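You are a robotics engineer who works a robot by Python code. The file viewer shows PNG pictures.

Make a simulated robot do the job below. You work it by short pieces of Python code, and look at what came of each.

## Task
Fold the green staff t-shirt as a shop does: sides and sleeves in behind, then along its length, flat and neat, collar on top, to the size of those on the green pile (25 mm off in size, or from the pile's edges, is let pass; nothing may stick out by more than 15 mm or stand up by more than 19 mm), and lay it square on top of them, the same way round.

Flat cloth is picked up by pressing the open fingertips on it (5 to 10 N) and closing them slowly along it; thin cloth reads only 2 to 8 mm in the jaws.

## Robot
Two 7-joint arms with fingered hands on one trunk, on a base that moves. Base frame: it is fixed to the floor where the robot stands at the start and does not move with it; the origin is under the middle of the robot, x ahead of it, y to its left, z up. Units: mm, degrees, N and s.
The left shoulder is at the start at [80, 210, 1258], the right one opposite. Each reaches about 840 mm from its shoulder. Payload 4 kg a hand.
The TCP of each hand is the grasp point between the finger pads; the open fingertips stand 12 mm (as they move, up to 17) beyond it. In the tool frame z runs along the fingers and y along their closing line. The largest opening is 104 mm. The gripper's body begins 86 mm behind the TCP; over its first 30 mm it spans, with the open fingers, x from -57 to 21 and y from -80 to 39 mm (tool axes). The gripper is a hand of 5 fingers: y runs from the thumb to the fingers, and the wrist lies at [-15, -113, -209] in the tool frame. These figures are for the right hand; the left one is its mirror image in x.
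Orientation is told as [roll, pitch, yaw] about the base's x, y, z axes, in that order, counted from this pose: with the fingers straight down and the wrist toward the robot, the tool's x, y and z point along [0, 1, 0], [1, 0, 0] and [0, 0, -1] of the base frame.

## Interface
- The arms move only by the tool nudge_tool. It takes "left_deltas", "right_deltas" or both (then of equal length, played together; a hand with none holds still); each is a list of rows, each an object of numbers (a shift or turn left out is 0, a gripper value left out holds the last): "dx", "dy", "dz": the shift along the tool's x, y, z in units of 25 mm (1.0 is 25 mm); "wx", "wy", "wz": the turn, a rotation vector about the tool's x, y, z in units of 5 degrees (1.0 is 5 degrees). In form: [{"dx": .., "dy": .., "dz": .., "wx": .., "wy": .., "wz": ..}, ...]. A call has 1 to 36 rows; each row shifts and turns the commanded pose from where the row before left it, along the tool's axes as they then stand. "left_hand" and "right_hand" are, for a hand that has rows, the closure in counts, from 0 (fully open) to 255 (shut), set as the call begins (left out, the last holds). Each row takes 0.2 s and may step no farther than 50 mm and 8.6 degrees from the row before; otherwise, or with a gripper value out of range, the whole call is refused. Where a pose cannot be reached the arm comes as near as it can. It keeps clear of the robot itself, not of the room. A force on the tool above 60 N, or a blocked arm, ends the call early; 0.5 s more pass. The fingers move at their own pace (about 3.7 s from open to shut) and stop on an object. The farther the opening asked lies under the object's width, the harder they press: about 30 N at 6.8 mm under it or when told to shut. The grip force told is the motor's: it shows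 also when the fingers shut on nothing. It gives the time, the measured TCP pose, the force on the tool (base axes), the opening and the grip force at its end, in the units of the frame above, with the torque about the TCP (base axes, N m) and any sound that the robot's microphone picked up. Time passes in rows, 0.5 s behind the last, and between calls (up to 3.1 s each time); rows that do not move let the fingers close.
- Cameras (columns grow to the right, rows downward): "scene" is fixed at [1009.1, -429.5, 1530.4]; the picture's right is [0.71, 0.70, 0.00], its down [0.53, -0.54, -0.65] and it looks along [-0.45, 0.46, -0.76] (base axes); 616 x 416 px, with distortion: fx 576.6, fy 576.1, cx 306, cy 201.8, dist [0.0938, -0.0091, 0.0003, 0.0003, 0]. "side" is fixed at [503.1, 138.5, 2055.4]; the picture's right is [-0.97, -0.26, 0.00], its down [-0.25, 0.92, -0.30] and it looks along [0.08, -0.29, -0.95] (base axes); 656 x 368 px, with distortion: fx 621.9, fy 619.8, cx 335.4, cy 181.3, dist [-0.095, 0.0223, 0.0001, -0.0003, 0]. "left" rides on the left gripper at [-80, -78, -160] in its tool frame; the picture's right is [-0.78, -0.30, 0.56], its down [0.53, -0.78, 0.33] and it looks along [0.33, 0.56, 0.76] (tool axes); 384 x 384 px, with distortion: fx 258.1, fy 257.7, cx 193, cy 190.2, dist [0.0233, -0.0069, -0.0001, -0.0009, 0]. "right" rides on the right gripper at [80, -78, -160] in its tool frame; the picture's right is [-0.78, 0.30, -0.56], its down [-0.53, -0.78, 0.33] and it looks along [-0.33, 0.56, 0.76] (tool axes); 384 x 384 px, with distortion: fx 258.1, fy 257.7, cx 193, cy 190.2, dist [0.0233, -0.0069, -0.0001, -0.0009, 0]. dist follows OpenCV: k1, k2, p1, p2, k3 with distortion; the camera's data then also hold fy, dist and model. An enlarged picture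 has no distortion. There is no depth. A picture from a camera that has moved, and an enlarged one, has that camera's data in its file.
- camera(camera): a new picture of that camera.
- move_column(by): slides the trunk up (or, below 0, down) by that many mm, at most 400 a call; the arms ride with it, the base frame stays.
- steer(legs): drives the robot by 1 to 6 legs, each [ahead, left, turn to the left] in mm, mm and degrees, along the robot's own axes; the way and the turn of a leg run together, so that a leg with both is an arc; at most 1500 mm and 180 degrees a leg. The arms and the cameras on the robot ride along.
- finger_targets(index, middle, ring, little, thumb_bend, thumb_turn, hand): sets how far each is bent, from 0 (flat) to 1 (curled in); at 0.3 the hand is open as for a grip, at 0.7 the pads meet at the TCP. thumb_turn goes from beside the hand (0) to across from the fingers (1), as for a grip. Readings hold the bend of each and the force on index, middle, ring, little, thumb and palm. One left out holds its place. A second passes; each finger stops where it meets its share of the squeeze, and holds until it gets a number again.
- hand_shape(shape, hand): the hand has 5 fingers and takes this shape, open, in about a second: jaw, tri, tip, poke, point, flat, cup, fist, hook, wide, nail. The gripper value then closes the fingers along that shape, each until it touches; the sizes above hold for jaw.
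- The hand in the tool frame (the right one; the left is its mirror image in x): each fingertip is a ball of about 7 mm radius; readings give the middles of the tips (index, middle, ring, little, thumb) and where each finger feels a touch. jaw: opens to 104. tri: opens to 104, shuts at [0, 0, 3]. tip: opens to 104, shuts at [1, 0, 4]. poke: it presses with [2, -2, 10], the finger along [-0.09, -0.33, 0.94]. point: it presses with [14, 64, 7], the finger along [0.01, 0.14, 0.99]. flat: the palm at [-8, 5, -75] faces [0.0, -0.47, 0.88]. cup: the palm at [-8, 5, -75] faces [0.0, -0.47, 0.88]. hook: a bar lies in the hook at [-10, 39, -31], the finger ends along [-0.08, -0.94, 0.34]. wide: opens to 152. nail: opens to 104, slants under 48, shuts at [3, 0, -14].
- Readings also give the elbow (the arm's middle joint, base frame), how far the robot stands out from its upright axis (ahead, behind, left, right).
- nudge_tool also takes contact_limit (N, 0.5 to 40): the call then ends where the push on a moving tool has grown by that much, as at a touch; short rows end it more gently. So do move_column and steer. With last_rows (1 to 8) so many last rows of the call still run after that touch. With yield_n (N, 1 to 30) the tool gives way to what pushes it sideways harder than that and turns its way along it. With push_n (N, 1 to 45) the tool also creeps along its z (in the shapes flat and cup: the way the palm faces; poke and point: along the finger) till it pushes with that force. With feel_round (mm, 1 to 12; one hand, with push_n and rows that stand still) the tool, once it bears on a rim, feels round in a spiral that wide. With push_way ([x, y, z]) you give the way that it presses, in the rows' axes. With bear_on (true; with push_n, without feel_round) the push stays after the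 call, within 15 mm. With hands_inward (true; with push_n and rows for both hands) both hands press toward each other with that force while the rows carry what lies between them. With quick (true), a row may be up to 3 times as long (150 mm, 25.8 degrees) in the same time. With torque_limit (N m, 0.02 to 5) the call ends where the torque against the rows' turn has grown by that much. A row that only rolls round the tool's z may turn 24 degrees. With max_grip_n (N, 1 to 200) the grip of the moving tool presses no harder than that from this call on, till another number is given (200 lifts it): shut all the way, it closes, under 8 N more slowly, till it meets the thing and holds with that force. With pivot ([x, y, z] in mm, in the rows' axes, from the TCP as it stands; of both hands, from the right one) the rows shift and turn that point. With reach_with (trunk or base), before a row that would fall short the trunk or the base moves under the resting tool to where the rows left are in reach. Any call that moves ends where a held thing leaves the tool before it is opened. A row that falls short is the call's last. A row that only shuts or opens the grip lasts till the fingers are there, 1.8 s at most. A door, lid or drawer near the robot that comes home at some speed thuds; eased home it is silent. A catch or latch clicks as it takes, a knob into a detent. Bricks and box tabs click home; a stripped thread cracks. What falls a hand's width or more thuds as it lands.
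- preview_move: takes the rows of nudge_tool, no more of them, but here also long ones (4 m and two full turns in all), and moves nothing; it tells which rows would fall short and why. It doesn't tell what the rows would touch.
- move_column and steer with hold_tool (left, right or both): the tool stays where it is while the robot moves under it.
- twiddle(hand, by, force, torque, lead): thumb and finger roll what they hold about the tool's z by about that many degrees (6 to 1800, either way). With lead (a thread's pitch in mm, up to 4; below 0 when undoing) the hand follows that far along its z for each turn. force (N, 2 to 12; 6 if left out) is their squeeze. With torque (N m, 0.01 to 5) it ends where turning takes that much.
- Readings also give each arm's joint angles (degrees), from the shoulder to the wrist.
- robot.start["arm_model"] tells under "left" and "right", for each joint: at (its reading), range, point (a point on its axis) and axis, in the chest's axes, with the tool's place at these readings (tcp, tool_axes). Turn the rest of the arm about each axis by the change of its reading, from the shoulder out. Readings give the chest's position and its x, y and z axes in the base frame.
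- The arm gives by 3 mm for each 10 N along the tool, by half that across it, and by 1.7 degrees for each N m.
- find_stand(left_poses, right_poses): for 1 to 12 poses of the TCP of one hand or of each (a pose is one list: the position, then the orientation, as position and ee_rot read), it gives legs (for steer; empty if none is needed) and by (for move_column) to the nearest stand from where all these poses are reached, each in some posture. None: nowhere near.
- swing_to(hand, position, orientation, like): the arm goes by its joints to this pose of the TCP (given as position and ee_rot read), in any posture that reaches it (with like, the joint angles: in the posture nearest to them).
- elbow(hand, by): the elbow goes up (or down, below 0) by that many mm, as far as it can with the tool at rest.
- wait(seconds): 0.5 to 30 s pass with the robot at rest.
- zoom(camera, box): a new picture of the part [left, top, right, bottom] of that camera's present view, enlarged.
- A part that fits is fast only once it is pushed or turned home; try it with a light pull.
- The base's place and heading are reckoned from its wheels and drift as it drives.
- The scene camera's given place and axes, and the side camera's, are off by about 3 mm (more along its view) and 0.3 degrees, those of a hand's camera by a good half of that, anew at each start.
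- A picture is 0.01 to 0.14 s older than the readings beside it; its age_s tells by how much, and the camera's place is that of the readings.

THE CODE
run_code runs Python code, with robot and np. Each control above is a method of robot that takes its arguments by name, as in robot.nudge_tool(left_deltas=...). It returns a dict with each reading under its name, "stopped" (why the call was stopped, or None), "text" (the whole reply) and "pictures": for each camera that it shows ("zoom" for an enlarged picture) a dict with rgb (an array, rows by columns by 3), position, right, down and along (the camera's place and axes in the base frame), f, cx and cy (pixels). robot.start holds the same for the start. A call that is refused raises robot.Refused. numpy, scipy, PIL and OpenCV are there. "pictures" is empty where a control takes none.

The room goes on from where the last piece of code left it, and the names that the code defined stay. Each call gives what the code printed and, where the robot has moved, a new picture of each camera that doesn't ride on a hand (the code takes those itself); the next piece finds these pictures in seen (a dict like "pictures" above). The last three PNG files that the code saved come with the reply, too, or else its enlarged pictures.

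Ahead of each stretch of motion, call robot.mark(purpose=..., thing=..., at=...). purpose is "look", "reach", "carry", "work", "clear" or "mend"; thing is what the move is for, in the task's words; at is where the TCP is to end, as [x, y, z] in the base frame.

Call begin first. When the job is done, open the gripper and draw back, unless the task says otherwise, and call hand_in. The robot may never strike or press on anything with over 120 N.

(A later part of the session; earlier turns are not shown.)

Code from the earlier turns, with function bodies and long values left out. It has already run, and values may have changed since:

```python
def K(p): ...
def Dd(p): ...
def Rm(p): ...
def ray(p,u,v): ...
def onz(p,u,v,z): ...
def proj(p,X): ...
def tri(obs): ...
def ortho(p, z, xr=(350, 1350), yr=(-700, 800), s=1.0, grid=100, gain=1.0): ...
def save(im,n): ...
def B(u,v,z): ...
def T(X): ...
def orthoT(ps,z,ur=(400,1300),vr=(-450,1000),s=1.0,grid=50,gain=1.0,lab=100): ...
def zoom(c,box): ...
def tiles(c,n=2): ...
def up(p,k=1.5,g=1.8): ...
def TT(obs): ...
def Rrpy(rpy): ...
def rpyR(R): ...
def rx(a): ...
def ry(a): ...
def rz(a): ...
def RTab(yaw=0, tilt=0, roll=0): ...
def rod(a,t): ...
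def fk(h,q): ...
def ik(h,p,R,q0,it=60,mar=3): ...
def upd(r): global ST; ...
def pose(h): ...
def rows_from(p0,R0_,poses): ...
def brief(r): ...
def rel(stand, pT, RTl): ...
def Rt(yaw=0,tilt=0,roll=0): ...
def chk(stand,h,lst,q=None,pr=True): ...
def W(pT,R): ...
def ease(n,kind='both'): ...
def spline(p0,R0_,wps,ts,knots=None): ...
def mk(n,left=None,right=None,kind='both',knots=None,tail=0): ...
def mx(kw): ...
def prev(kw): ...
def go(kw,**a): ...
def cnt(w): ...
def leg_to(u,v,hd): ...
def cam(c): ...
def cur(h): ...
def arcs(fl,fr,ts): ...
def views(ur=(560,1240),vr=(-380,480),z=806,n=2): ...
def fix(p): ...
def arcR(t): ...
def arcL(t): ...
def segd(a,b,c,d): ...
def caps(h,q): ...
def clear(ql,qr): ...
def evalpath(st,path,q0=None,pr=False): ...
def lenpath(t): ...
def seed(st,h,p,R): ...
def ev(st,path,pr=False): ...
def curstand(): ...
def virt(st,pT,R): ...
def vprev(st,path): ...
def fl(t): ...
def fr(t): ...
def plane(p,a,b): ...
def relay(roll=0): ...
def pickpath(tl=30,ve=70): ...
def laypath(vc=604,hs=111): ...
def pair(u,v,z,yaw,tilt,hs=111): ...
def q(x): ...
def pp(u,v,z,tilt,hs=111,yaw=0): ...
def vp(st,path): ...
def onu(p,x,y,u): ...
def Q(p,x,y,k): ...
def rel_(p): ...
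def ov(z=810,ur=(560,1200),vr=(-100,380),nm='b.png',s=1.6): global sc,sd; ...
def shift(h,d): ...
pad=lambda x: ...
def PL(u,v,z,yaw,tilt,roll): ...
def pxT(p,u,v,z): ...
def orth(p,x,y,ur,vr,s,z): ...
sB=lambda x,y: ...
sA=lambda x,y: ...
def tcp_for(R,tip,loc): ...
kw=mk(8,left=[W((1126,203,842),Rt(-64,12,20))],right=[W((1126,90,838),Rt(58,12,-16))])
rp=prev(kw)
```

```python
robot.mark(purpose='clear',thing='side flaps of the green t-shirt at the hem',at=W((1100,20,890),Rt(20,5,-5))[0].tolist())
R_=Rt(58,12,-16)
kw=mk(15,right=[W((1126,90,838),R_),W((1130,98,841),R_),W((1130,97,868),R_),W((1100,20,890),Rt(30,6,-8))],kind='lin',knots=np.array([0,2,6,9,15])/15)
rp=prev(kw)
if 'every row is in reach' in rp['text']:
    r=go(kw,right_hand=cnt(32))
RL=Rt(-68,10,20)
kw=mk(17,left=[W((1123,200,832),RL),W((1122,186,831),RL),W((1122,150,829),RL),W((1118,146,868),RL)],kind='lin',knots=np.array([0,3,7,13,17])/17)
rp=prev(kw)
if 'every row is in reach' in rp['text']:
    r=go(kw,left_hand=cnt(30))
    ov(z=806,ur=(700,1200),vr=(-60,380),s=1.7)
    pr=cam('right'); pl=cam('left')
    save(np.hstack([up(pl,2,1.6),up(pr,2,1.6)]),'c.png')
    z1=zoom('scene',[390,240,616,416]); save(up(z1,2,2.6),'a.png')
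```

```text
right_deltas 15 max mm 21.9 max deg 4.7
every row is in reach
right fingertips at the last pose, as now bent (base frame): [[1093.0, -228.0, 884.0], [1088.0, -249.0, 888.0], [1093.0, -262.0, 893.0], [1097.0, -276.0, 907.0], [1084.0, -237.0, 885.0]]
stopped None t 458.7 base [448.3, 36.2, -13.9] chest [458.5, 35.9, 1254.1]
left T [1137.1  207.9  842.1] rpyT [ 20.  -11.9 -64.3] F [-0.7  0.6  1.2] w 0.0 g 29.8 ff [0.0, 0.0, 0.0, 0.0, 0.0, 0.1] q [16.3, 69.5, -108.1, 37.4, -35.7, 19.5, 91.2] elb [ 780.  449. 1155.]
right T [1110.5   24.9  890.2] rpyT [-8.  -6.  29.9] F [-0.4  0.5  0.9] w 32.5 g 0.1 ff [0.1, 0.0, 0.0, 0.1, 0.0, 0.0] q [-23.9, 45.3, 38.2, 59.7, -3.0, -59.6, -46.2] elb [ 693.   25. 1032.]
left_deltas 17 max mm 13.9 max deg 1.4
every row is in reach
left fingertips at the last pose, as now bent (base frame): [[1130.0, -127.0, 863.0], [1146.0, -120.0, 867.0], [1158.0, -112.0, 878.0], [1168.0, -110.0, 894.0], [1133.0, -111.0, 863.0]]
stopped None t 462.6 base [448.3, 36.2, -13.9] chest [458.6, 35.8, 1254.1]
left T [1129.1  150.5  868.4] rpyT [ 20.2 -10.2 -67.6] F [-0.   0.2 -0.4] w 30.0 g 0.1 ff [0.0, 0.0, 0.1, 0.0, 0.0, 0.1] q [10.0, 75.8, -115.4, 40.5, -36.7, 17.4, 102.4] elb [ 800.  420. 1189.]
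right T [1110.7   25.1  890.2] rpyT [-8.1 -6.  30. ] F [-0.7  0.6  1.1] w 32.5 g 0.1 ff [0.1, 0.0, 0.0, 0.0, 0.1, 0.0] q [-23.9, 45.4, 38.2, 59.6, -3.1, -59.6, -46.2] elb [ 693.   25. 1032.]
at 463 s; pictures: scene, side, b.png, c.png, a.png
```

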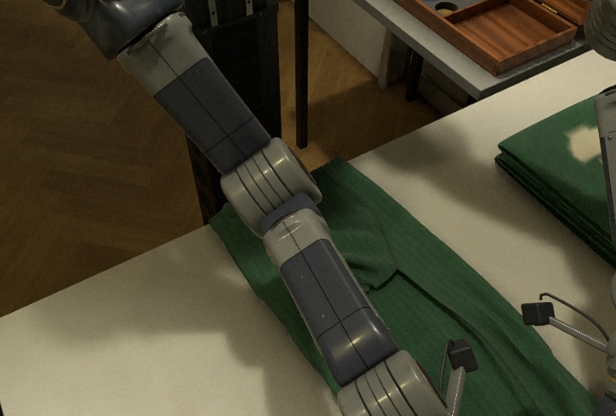

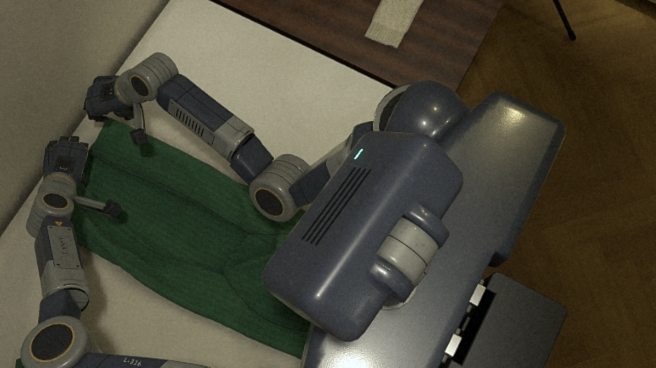

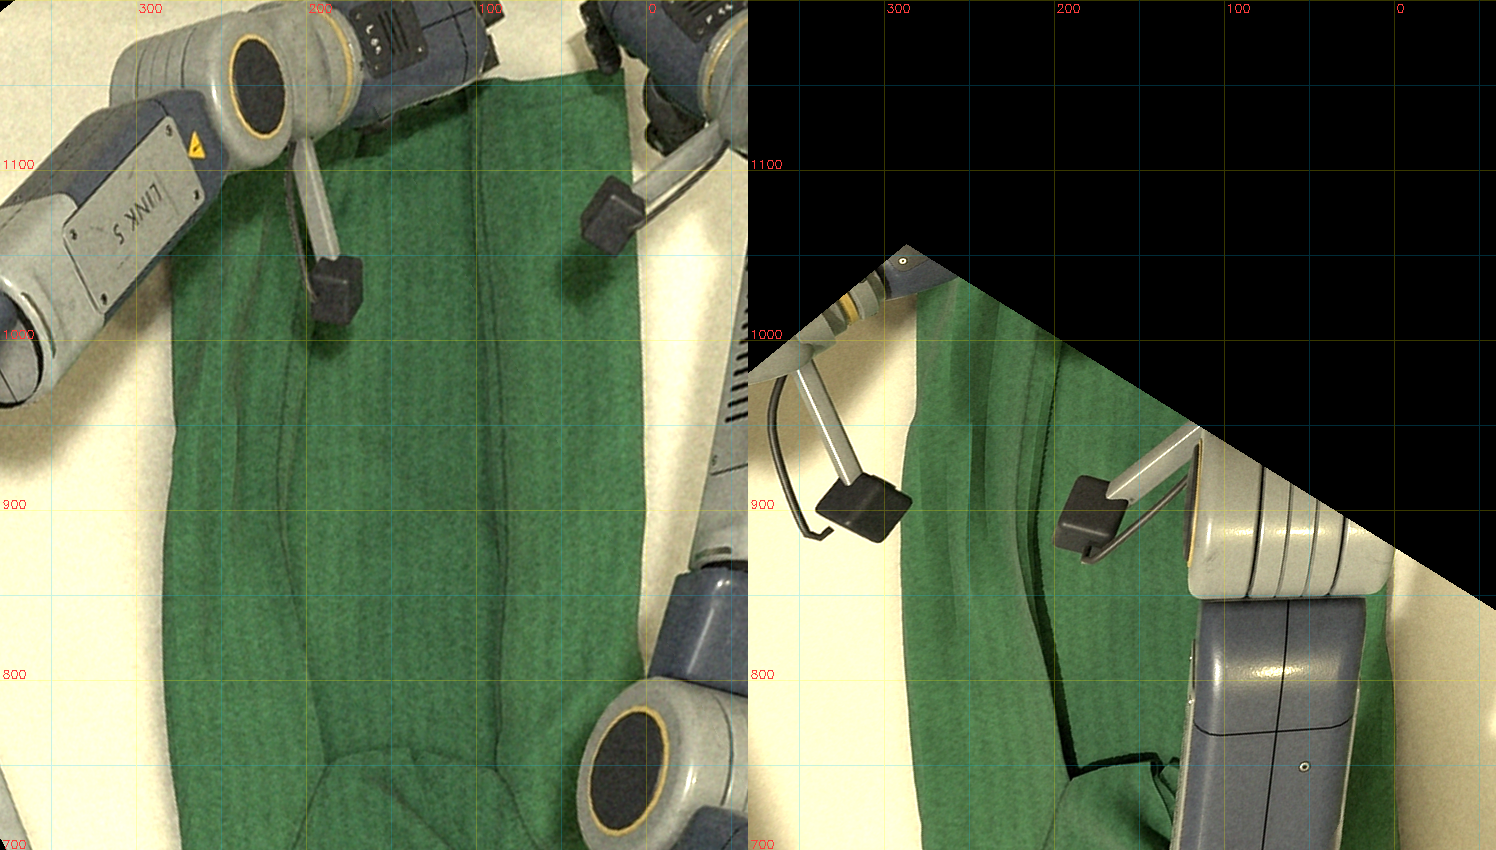

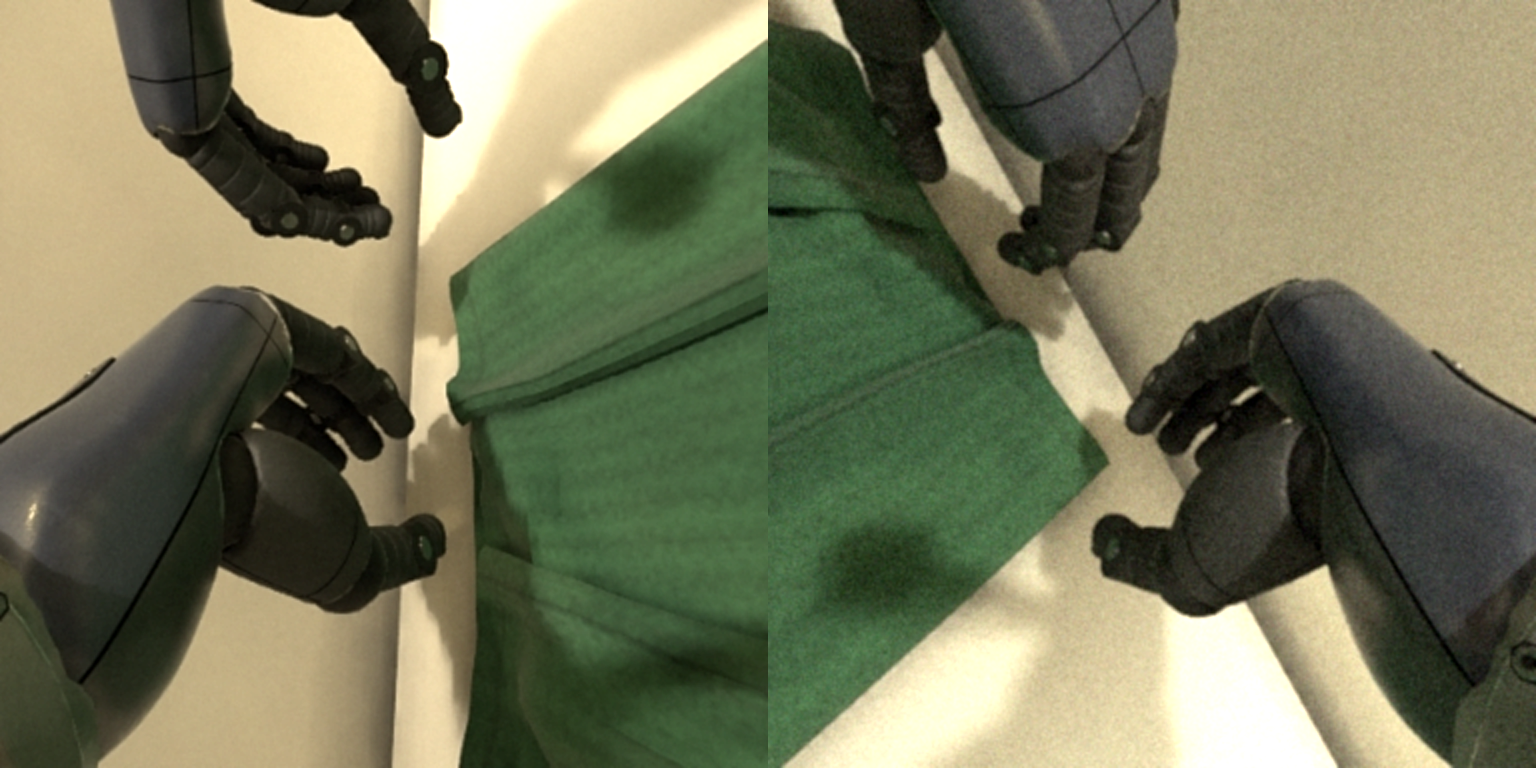

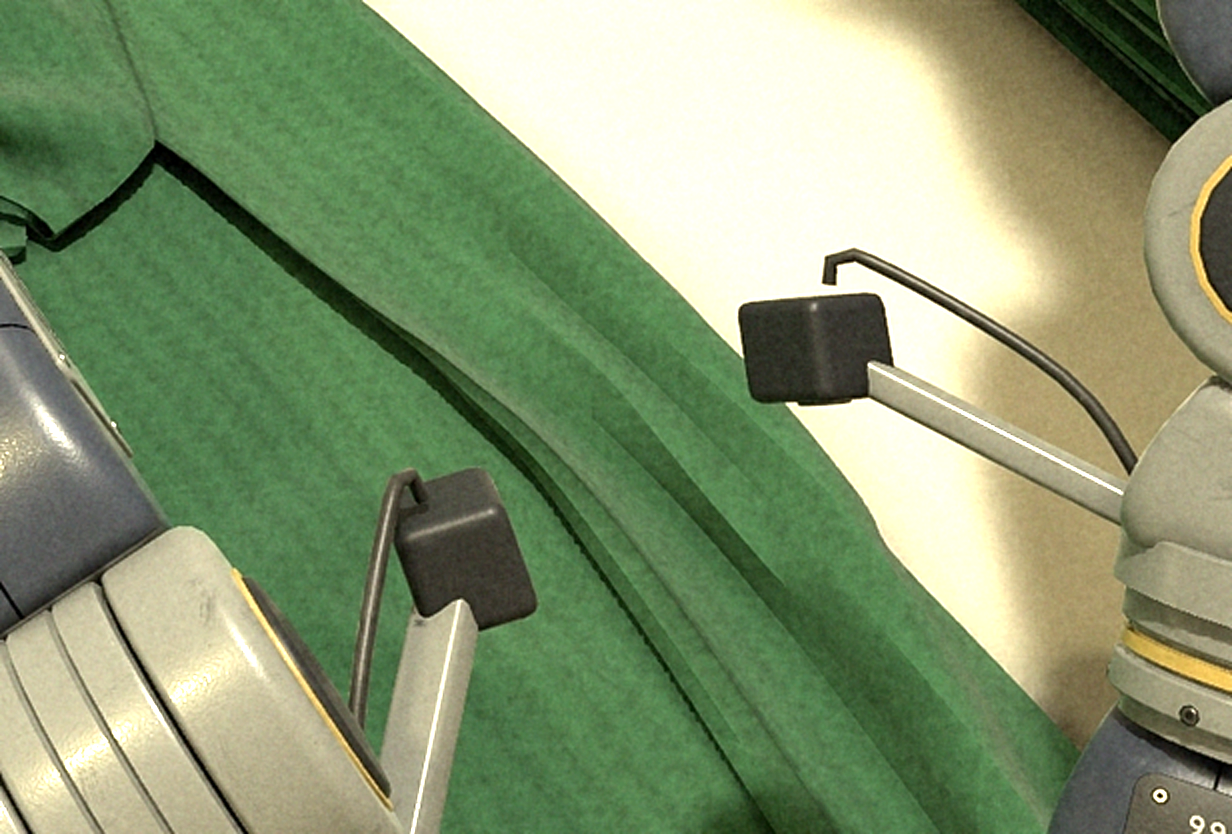

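```python
RS=Rt(-80,-20,2)
c=tcp_for(RS,(908,227,0),(-6,22.5,3.5)); c[2]=0; print(c)
robot.mark(purpose='work',thing='left side flap of the green t-shirt',at=W(c+[0,-29,824],RS)[0].tolist())
kw=mk(16,left=[W((1020,215,885),Rt(-74,-4,12)),W(c+[8,2,858],Rt(-79,-17,4)),W(c+[0,0,824],RS)],right=[W((960,-40,915),Rt(50,0,-4)),W((800,-70,915),Rt(70,-5,0))])
rp=prev(kw)
if 'every row is in reach' in rp['text']:
    r=go(kw)
    pl0=cam('left')
    kw=mk(11,left=[W(c+[0,-29,824],RS),W(c+[0,-30,870],RS)],kind='lin',knots=np.array([0,7,11])/11)
    r=go(kw)
    pr=cam('right'); pl=cam('left')
    save(np.hstack([up(pl0,1.6,1.6),up(pl,1.6,1.6),up(pr,1.6,1.6)]),'c.png')
    ov(z=806,ur=(450,1200),vr=(-100,480),s=1.3)
    z1=zoom('scene',[240,150,616,416]); save(up(z1,2.4,2.6),'a.png')
```

```text
[910.33367529 247.59322046   0.        ]
left_deltas 16 max mm 26.6 max deg 3.3
right_deltas 16 max mm 26.7 max deg 3.7
every row is in reach
left fingertips at the last pose, as now bent (base frame): [[949.0, 10.0, 812.0], [965.0, 10.0, 813.0], [981.0, 7.0, 817.0], [995.0, -1.0, 828.0], [957.0, 53.0, 829.0]]
right fingertips at the last pose, as now bent (base frame): [[780.0, -231.0, 908.0], [794.0, -241.0, 908.0], [809.0, -249.0, 911.0], [823.0, -254.0, 924.0], [759.0, -273.0, 913.0]]
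stopped None t 466.9 base [448.3, 36.2, -13.9] chest [457.4, 35.8, 1254.2]
left T [921.2 253.9 824.4] rpyT [  1.6  20.  -80.2] F [2.2 1.6 1.6] w 29.6 g 0.1 ff [0.0, 0.1, 0.0, 0.1, 0.0, 0.1] q [20.3, 89.4, -133.5, 74.0, -62.5, 33.7, 137.4] elb [ 791.  469. 1265.]
right T [810.8 -64.5 914.2] rpyT [-0.   4.8 69.7] F [-1.4 -0.2  0. ] w 32.5 g 0.1 ff [0.0, 0.0, 0.1, 0.0, 0.0, 0.0] q [21.7, 13.0, -4.1, 109.0, 37.1, -115.0, -69.4] elb [556. -87. 957.]
stopped None t 469.6 base [448.3, 36.2, -13.9] chest [457.3, 35.7, 1254.2]
left T [921.5 222.7 870.3] rpyT [  2.4  20.1 -80. ] F [0.9 0.4 0. ] w 28.7 g 0.2 ff [0.1, 0.0, 0.0, 0.0, 0.0, 0.0] q [16.8, 96.4, -132.1, 78.0, -61.1, 35.5, 143.6] elb [ 794.  451. 1301.]
right T [810.6 -64.4 914.1] rpyT [ 0.1  4.8 69.7] F [-1.4 -0.3 -0.1] w 32.5 g 0.0 ff [0.1, 0.0, 0.0, 0.1, 0.1, 0.0] q [21.7, 12.9, -4.1, 109.0, 37.1, -115.0, -69.4] elb [556. -87. 957.]
at 470 s; pictures: scene, side, c.png, b.png, a.png
```

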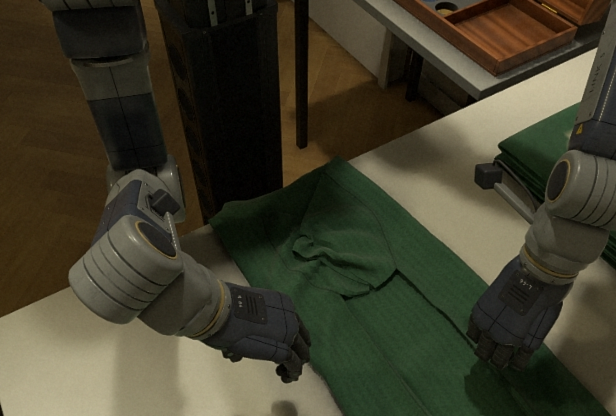

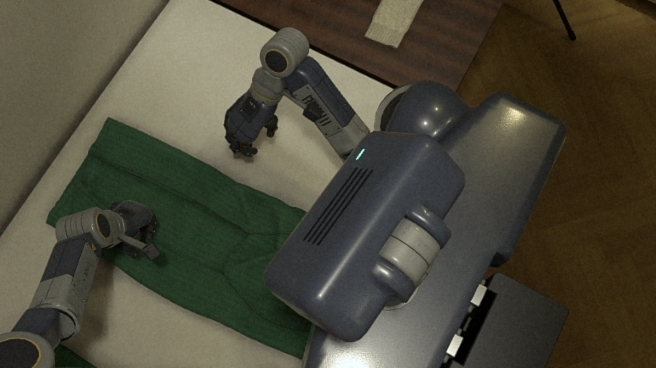

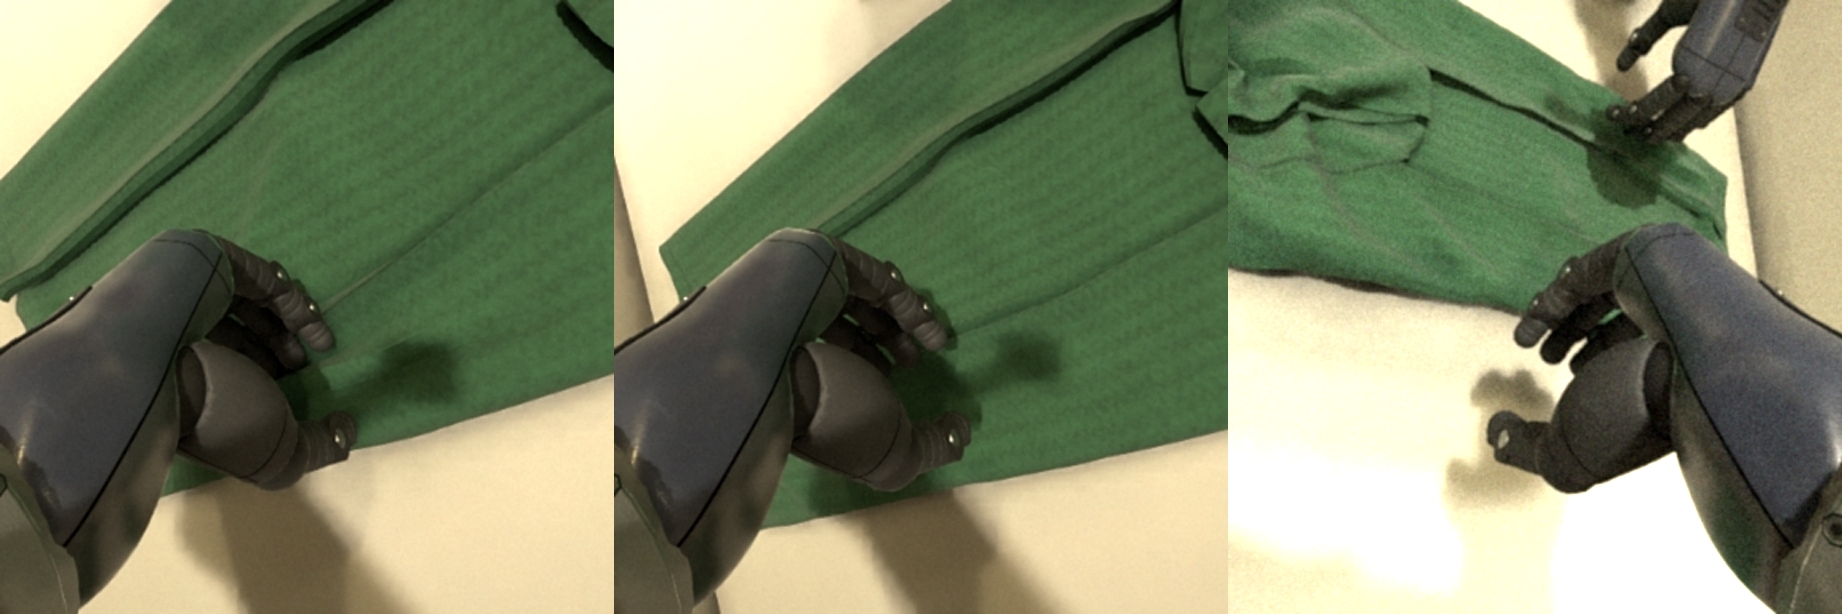

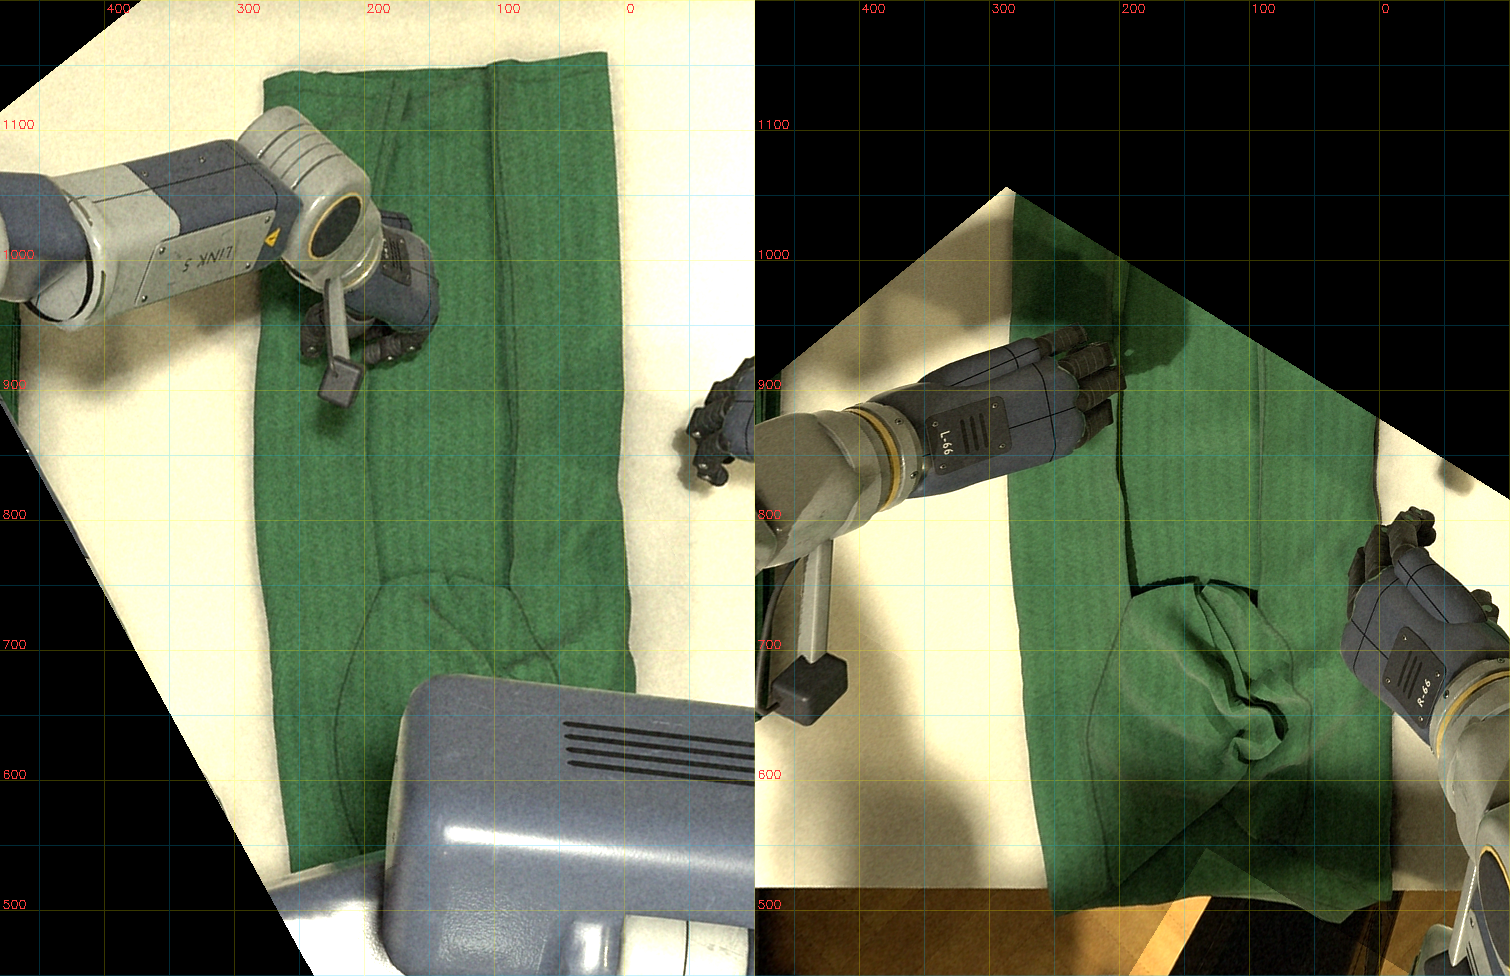

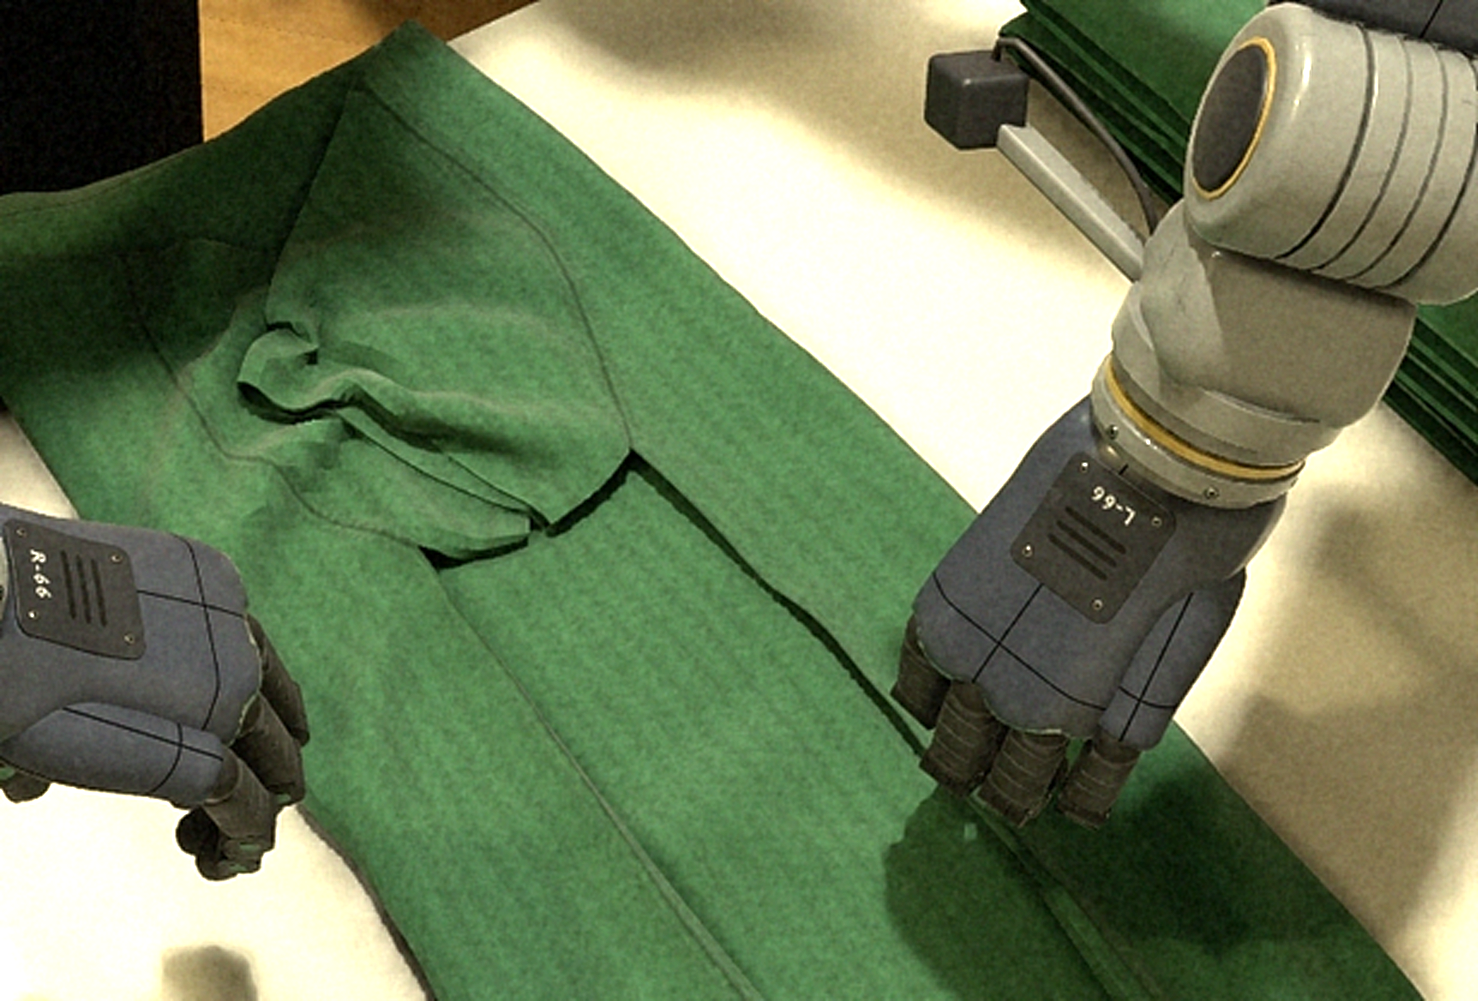

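```python
def pv1(h,path):
    p,R=pose(h); r=robot.preview_move(**{h+'_deltas':rows_from(p,R,[W(*w) for w in path])})
    return ' | '.join(l for l in r['text'].split('\n') if 'fingertips' not in l)[:400]
for yaw,tilt in [(-80,-18),(-60,-18),(-90,-10),(-110,-15),(-40,-20)]:
    R_=Rt(yaw,tilt,0)
    print(yaw,tilt,pv1('left',[((780,190,880),Rt((yaw-80)/2,tilt)),((690,160,835),R_),((715,115,832),R_),((630,150,835),R_),((630,70,832),R_),((690,90,830),R_),((740,90,830),R_),((570,90,830),R_)]))
```

```text
-80 -18 left hand would fall short: row 8 (row 8: joint 5, 7 at its end (1 is at the shoulder); short by 53.0 mm and 0.0 degrees; another posture of the arm reaches the last pose; with reach_with the robot looks for a place from which the rows are in reach)
-60 -18 left hand would fall short: row 3, 4, 5, 6, 7, 8 (row 3: joint 5, 7 at its end (1 is at the shoulder); short by 35.0 mm and 1.0 degrees; another posture of the arm reaches the last pose; with reach_with the robot looks for a place from which the rows are in reach)
-90 -10 every row is in reach
-110 -15 every row is in reach
-40 -20 left hand would fall short: row 2, 3, 4, 5, 6, 7, 8 (row 2: joint 5, 7 at its end (1 is at the shoulder); short by 59.0 mm and 12.0 degrees; another posture of the arm reaches the last pose; with reach_with the robot looks for a place from which the rows are in reach)
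at 470 s; pictures: scene, side
```

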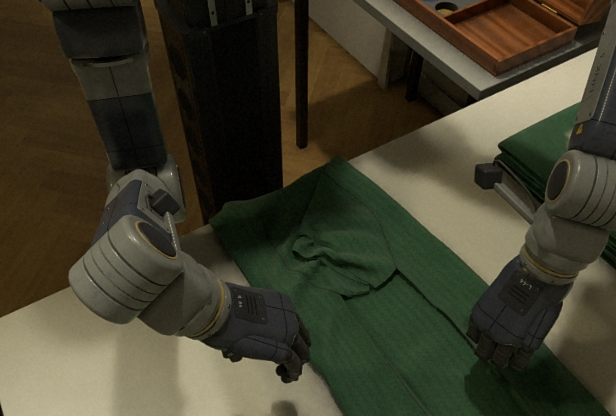

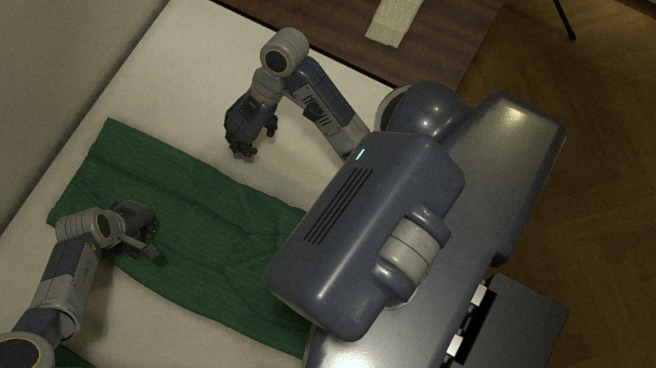

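```python
RS=Rt(-93,-27,0)
c=tcp_for(RS,(698,76,814.5),(-6,27,3.5)); print(c)
robot.mark(purpose='work',thing='sleeves of the green t-shirt',at=W(c+[17,0,0],RS)[0].tolist())
kw=mk(16,left=[W((800,160,895),Rt(-87,-23,1)),W(c+[4,3,40],RS),W(c,RS)])
rp=prev(kw)
if 'every row is in reach' in rp['text']:
    r=go(kw,left_hand=cnt(40))
    pl0=fix(zoom('left',[130,100,384,354]))
    kw=mk(9,left=[W(c+[17,1,0],RS),W(c+[17,4,38],RS)],kind='lin',knots=np.array([0,5,9])/9)
    r=go(kw)
    pl=fix(zoom('left',[130,100,384,354])); pr=fix(zoom('right',[0,0,192,192]))
    save(np.hstack([up(pl0,1.6,1.8),up(pl,1.6,1.8),up(pr,1.6,1.8)]),'c.png')
    z1=zoom('scene',[240,170,440,340]); save(up(z1,2.4,2.6),'a.png')
```

```text
[705.16767243  98.12340177 829.87626633]
left_deltas 16 max mm 28.4 max deg 1.5
every row is in reach
left fingertips at the last pose, as now bent (base frame): [[709.0, -84.0, 816.0], [726.0, -88.0, 816.0], [740.0, -96.0, 819.0], [753.0, -107.0, 829.0], [727.0, -47.0, 837.0]]
stopped None t 475.0 base [448.3, 36.2, -13.9] chest [456.4, 35.5, 1254.6]
left T [715.8 102.4 829.8] rpyT [ -0.3  26.8 -93.3] F [2.5 2.3 1.8] w 36.5 g 0.1 ff [0.1, 0.0, 0.0, 0.0, 0.1, 0.0] q [8.5, 32.1, -79.1, 95.1, -144.7, 90.5, 162.4] elb [666. 394. 999.]
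right T [810.5 -64.7 914.1] rpyT [ 0.1  4.8 69.7] F [-0.7 -0.3  1.1] w 32.5 g 0.1 ff [0.0, 0.1, 0.0, 0.0, 0.0, 0.0] q [21.7, 13.0, -4.2, 108.9, 37.1, -114.9, -69.4] elb [556. -87. 958.]
stopped None t 477.2 base [448.3, 36.2, -13.9] chest [456.6, 35.3, 1254.5]
left T [733.6 107.6 868.4] rpyT [ -0.1  27.2 -93.1] F [ 1.5  1.1 -0.1] w 36.5 g 0.1 ff [0.0, 0.0, 0.0, 0.1, 0.0, 0.0] q [6.8, 37.0, -74.3, 97.6, -140.1, 96.0, 162.9] elb [ 686.  391. 1012.]
right T [810.7 -64.8 914. ] rpyT [ 0.1  4.7 69.7] F [-0.7 -0.1  0.9] w 32.5 g 0.0 ff [0.0, 0.0, 0.1, 0.1, 0.0, 0.0] q [21.7, 13.0, -4.2, 108.9, 37.1, -114.9, -69.4] elb [556. -87. 958.]
at 477 s; pictures: scene, side, c.png, a.png
```

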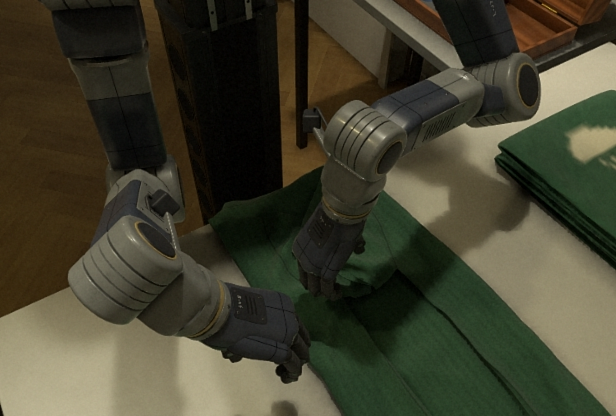

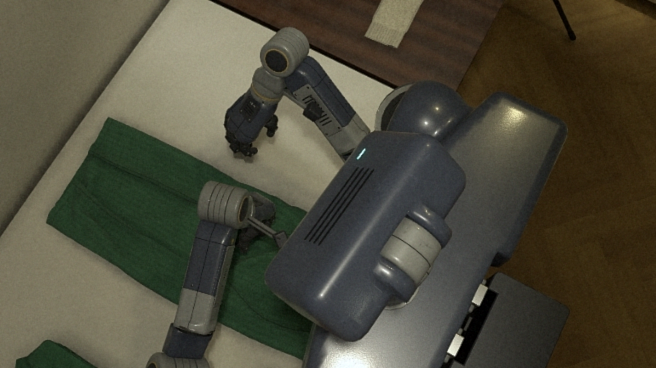

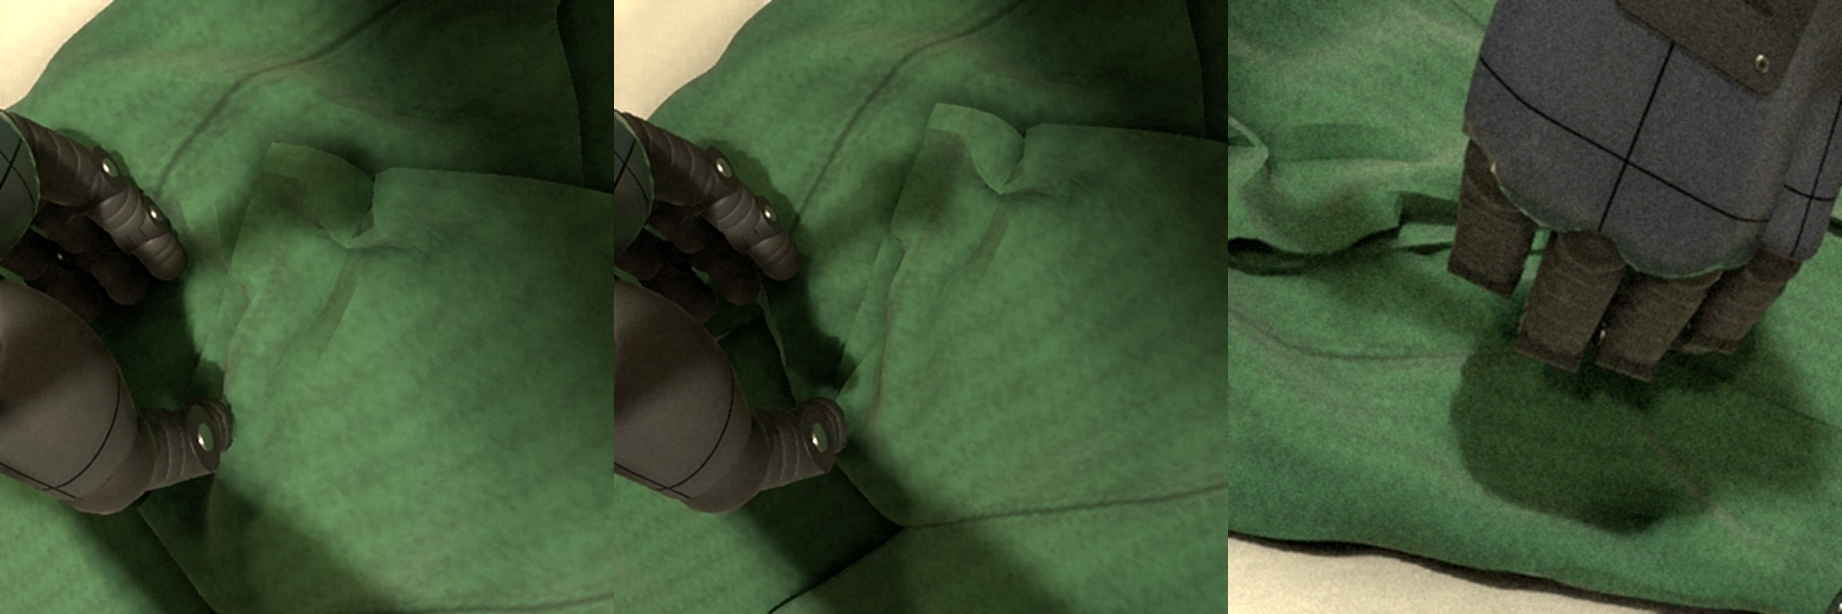

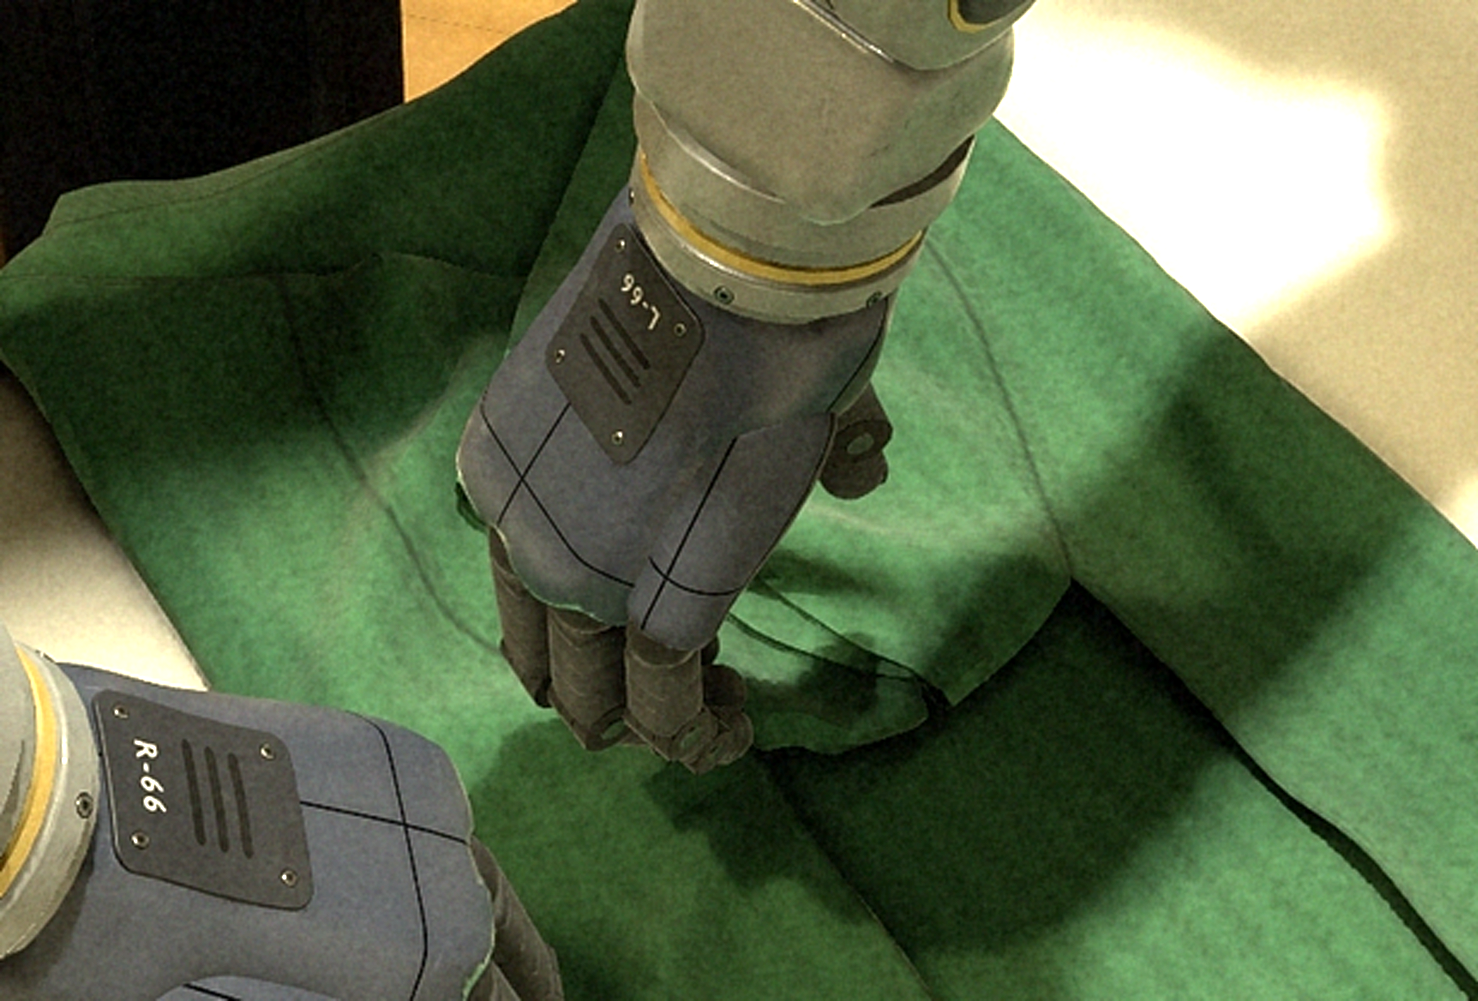

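```python
RS=Rt(-93,-27,0)
c=tcp_for(RS,(647,86,817),(-6,25.5,3.5)); print(c)
kw=mk(16,left=[W(c+[8,2,34],RS),W(c,RS),W(c+[7,-19,-1],RS),W(c+[8,-19,38],RS)],kind='lin',knots=np.array([0,4,8,12,16])/16)
rp=prev(kw)
if 'every row is in reach' in rp['text']:
    kw1={'left_deltas':kw['left_deltas'][:8]}; kw2={'left_deltas':kw['left_deltas'][8:]}
    r=go(kw1)
    pl0=fix(zoom('left',[130,100,384,354]))
    r=go(kw2)
    pl=fix(zoom('left',[130,100,384,354])); pr=fix(zoom('right',[0,0,192,192]))
    save(np.hstack([up(pl0,1.6,1.8),up(pl,1.6,1.8),up(pr,1.6,1.8)]),'c.png')
    z1=zoom('scene',[240,170,440,340]); save(up(z1,2.4,2.6),'a.png')
```

```text
[654.09772492 106.78872362 831.69528058]
left_deltas 16 max mm 21.1 max deg 0.1
every row is in reach
left fingertips at the last pose, as now bent (base frame): [[664.0, -87.0, 853.0], [680.0, -92.0, 853.0], [695.0, -99.0, 856.0], [708.0, -111.0, 866.0], [683.0, -43.0, 879.0]]
stopped None t 479.1 base [448.3, 36.2, -13.9] chest [456.2, 35.6, 1254.5]
left T [664.8 111.5 831.3] rpyT [  0.2  27.1 -92.7] F [2.  0.7 2.3] w 36.5 g 0.0 ff [0.0, 0.0, 0.0, 0.0, 0.0, 0.0] q [14.0, 26.5, -87.8, 103.3, -150.9, 93.1, 167.8] elb [638. 403. 986.]
right T [810.5 -64.7 914.1] rpyT [-0.   4.7 69.7] F [-2.3 -1.2  0.8] w 32.5 g 0.0 ff [0.1, 0.0, 0.0, 0.0, 0.1, 0.1] q [21.7, 13.0, -4.2, 108.8, 37.1, -114.9, -69.4] elb [556. -88. 958.]
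stopped None t 481.3 base [448.3, 36.2, -13.9] chest [456.4, 35.4, 1254.5]
left T [672.6  92.8 869.3] rpyT [  0.2  27.  -92.7] F [1.7 0.9 0.5] w 39.5 g 0.1 ff [0.0, 0.1, 0.0, 0.1, 0.0, 0.0] q [2.8, 32.5, -77.9, 103.7, -145.3, 98.0, 172.1] elb [671. 379. 999.]
right T [810.6 -64.8 914.1] rpyT [ 0.1  4.7 69.7] F [-2.2 -0.8  0.8] w 32.5 g 0.1 ff [0.0, 0.0, 0.0, 0.1, 0.0, 0.0] q [21.7, 13.0, -4.2, 108.8, 37.1, -114.9, -69.4] elb [556. -87. 958.]
at 481 s; pictures: scene, side, c.png, a.png
```

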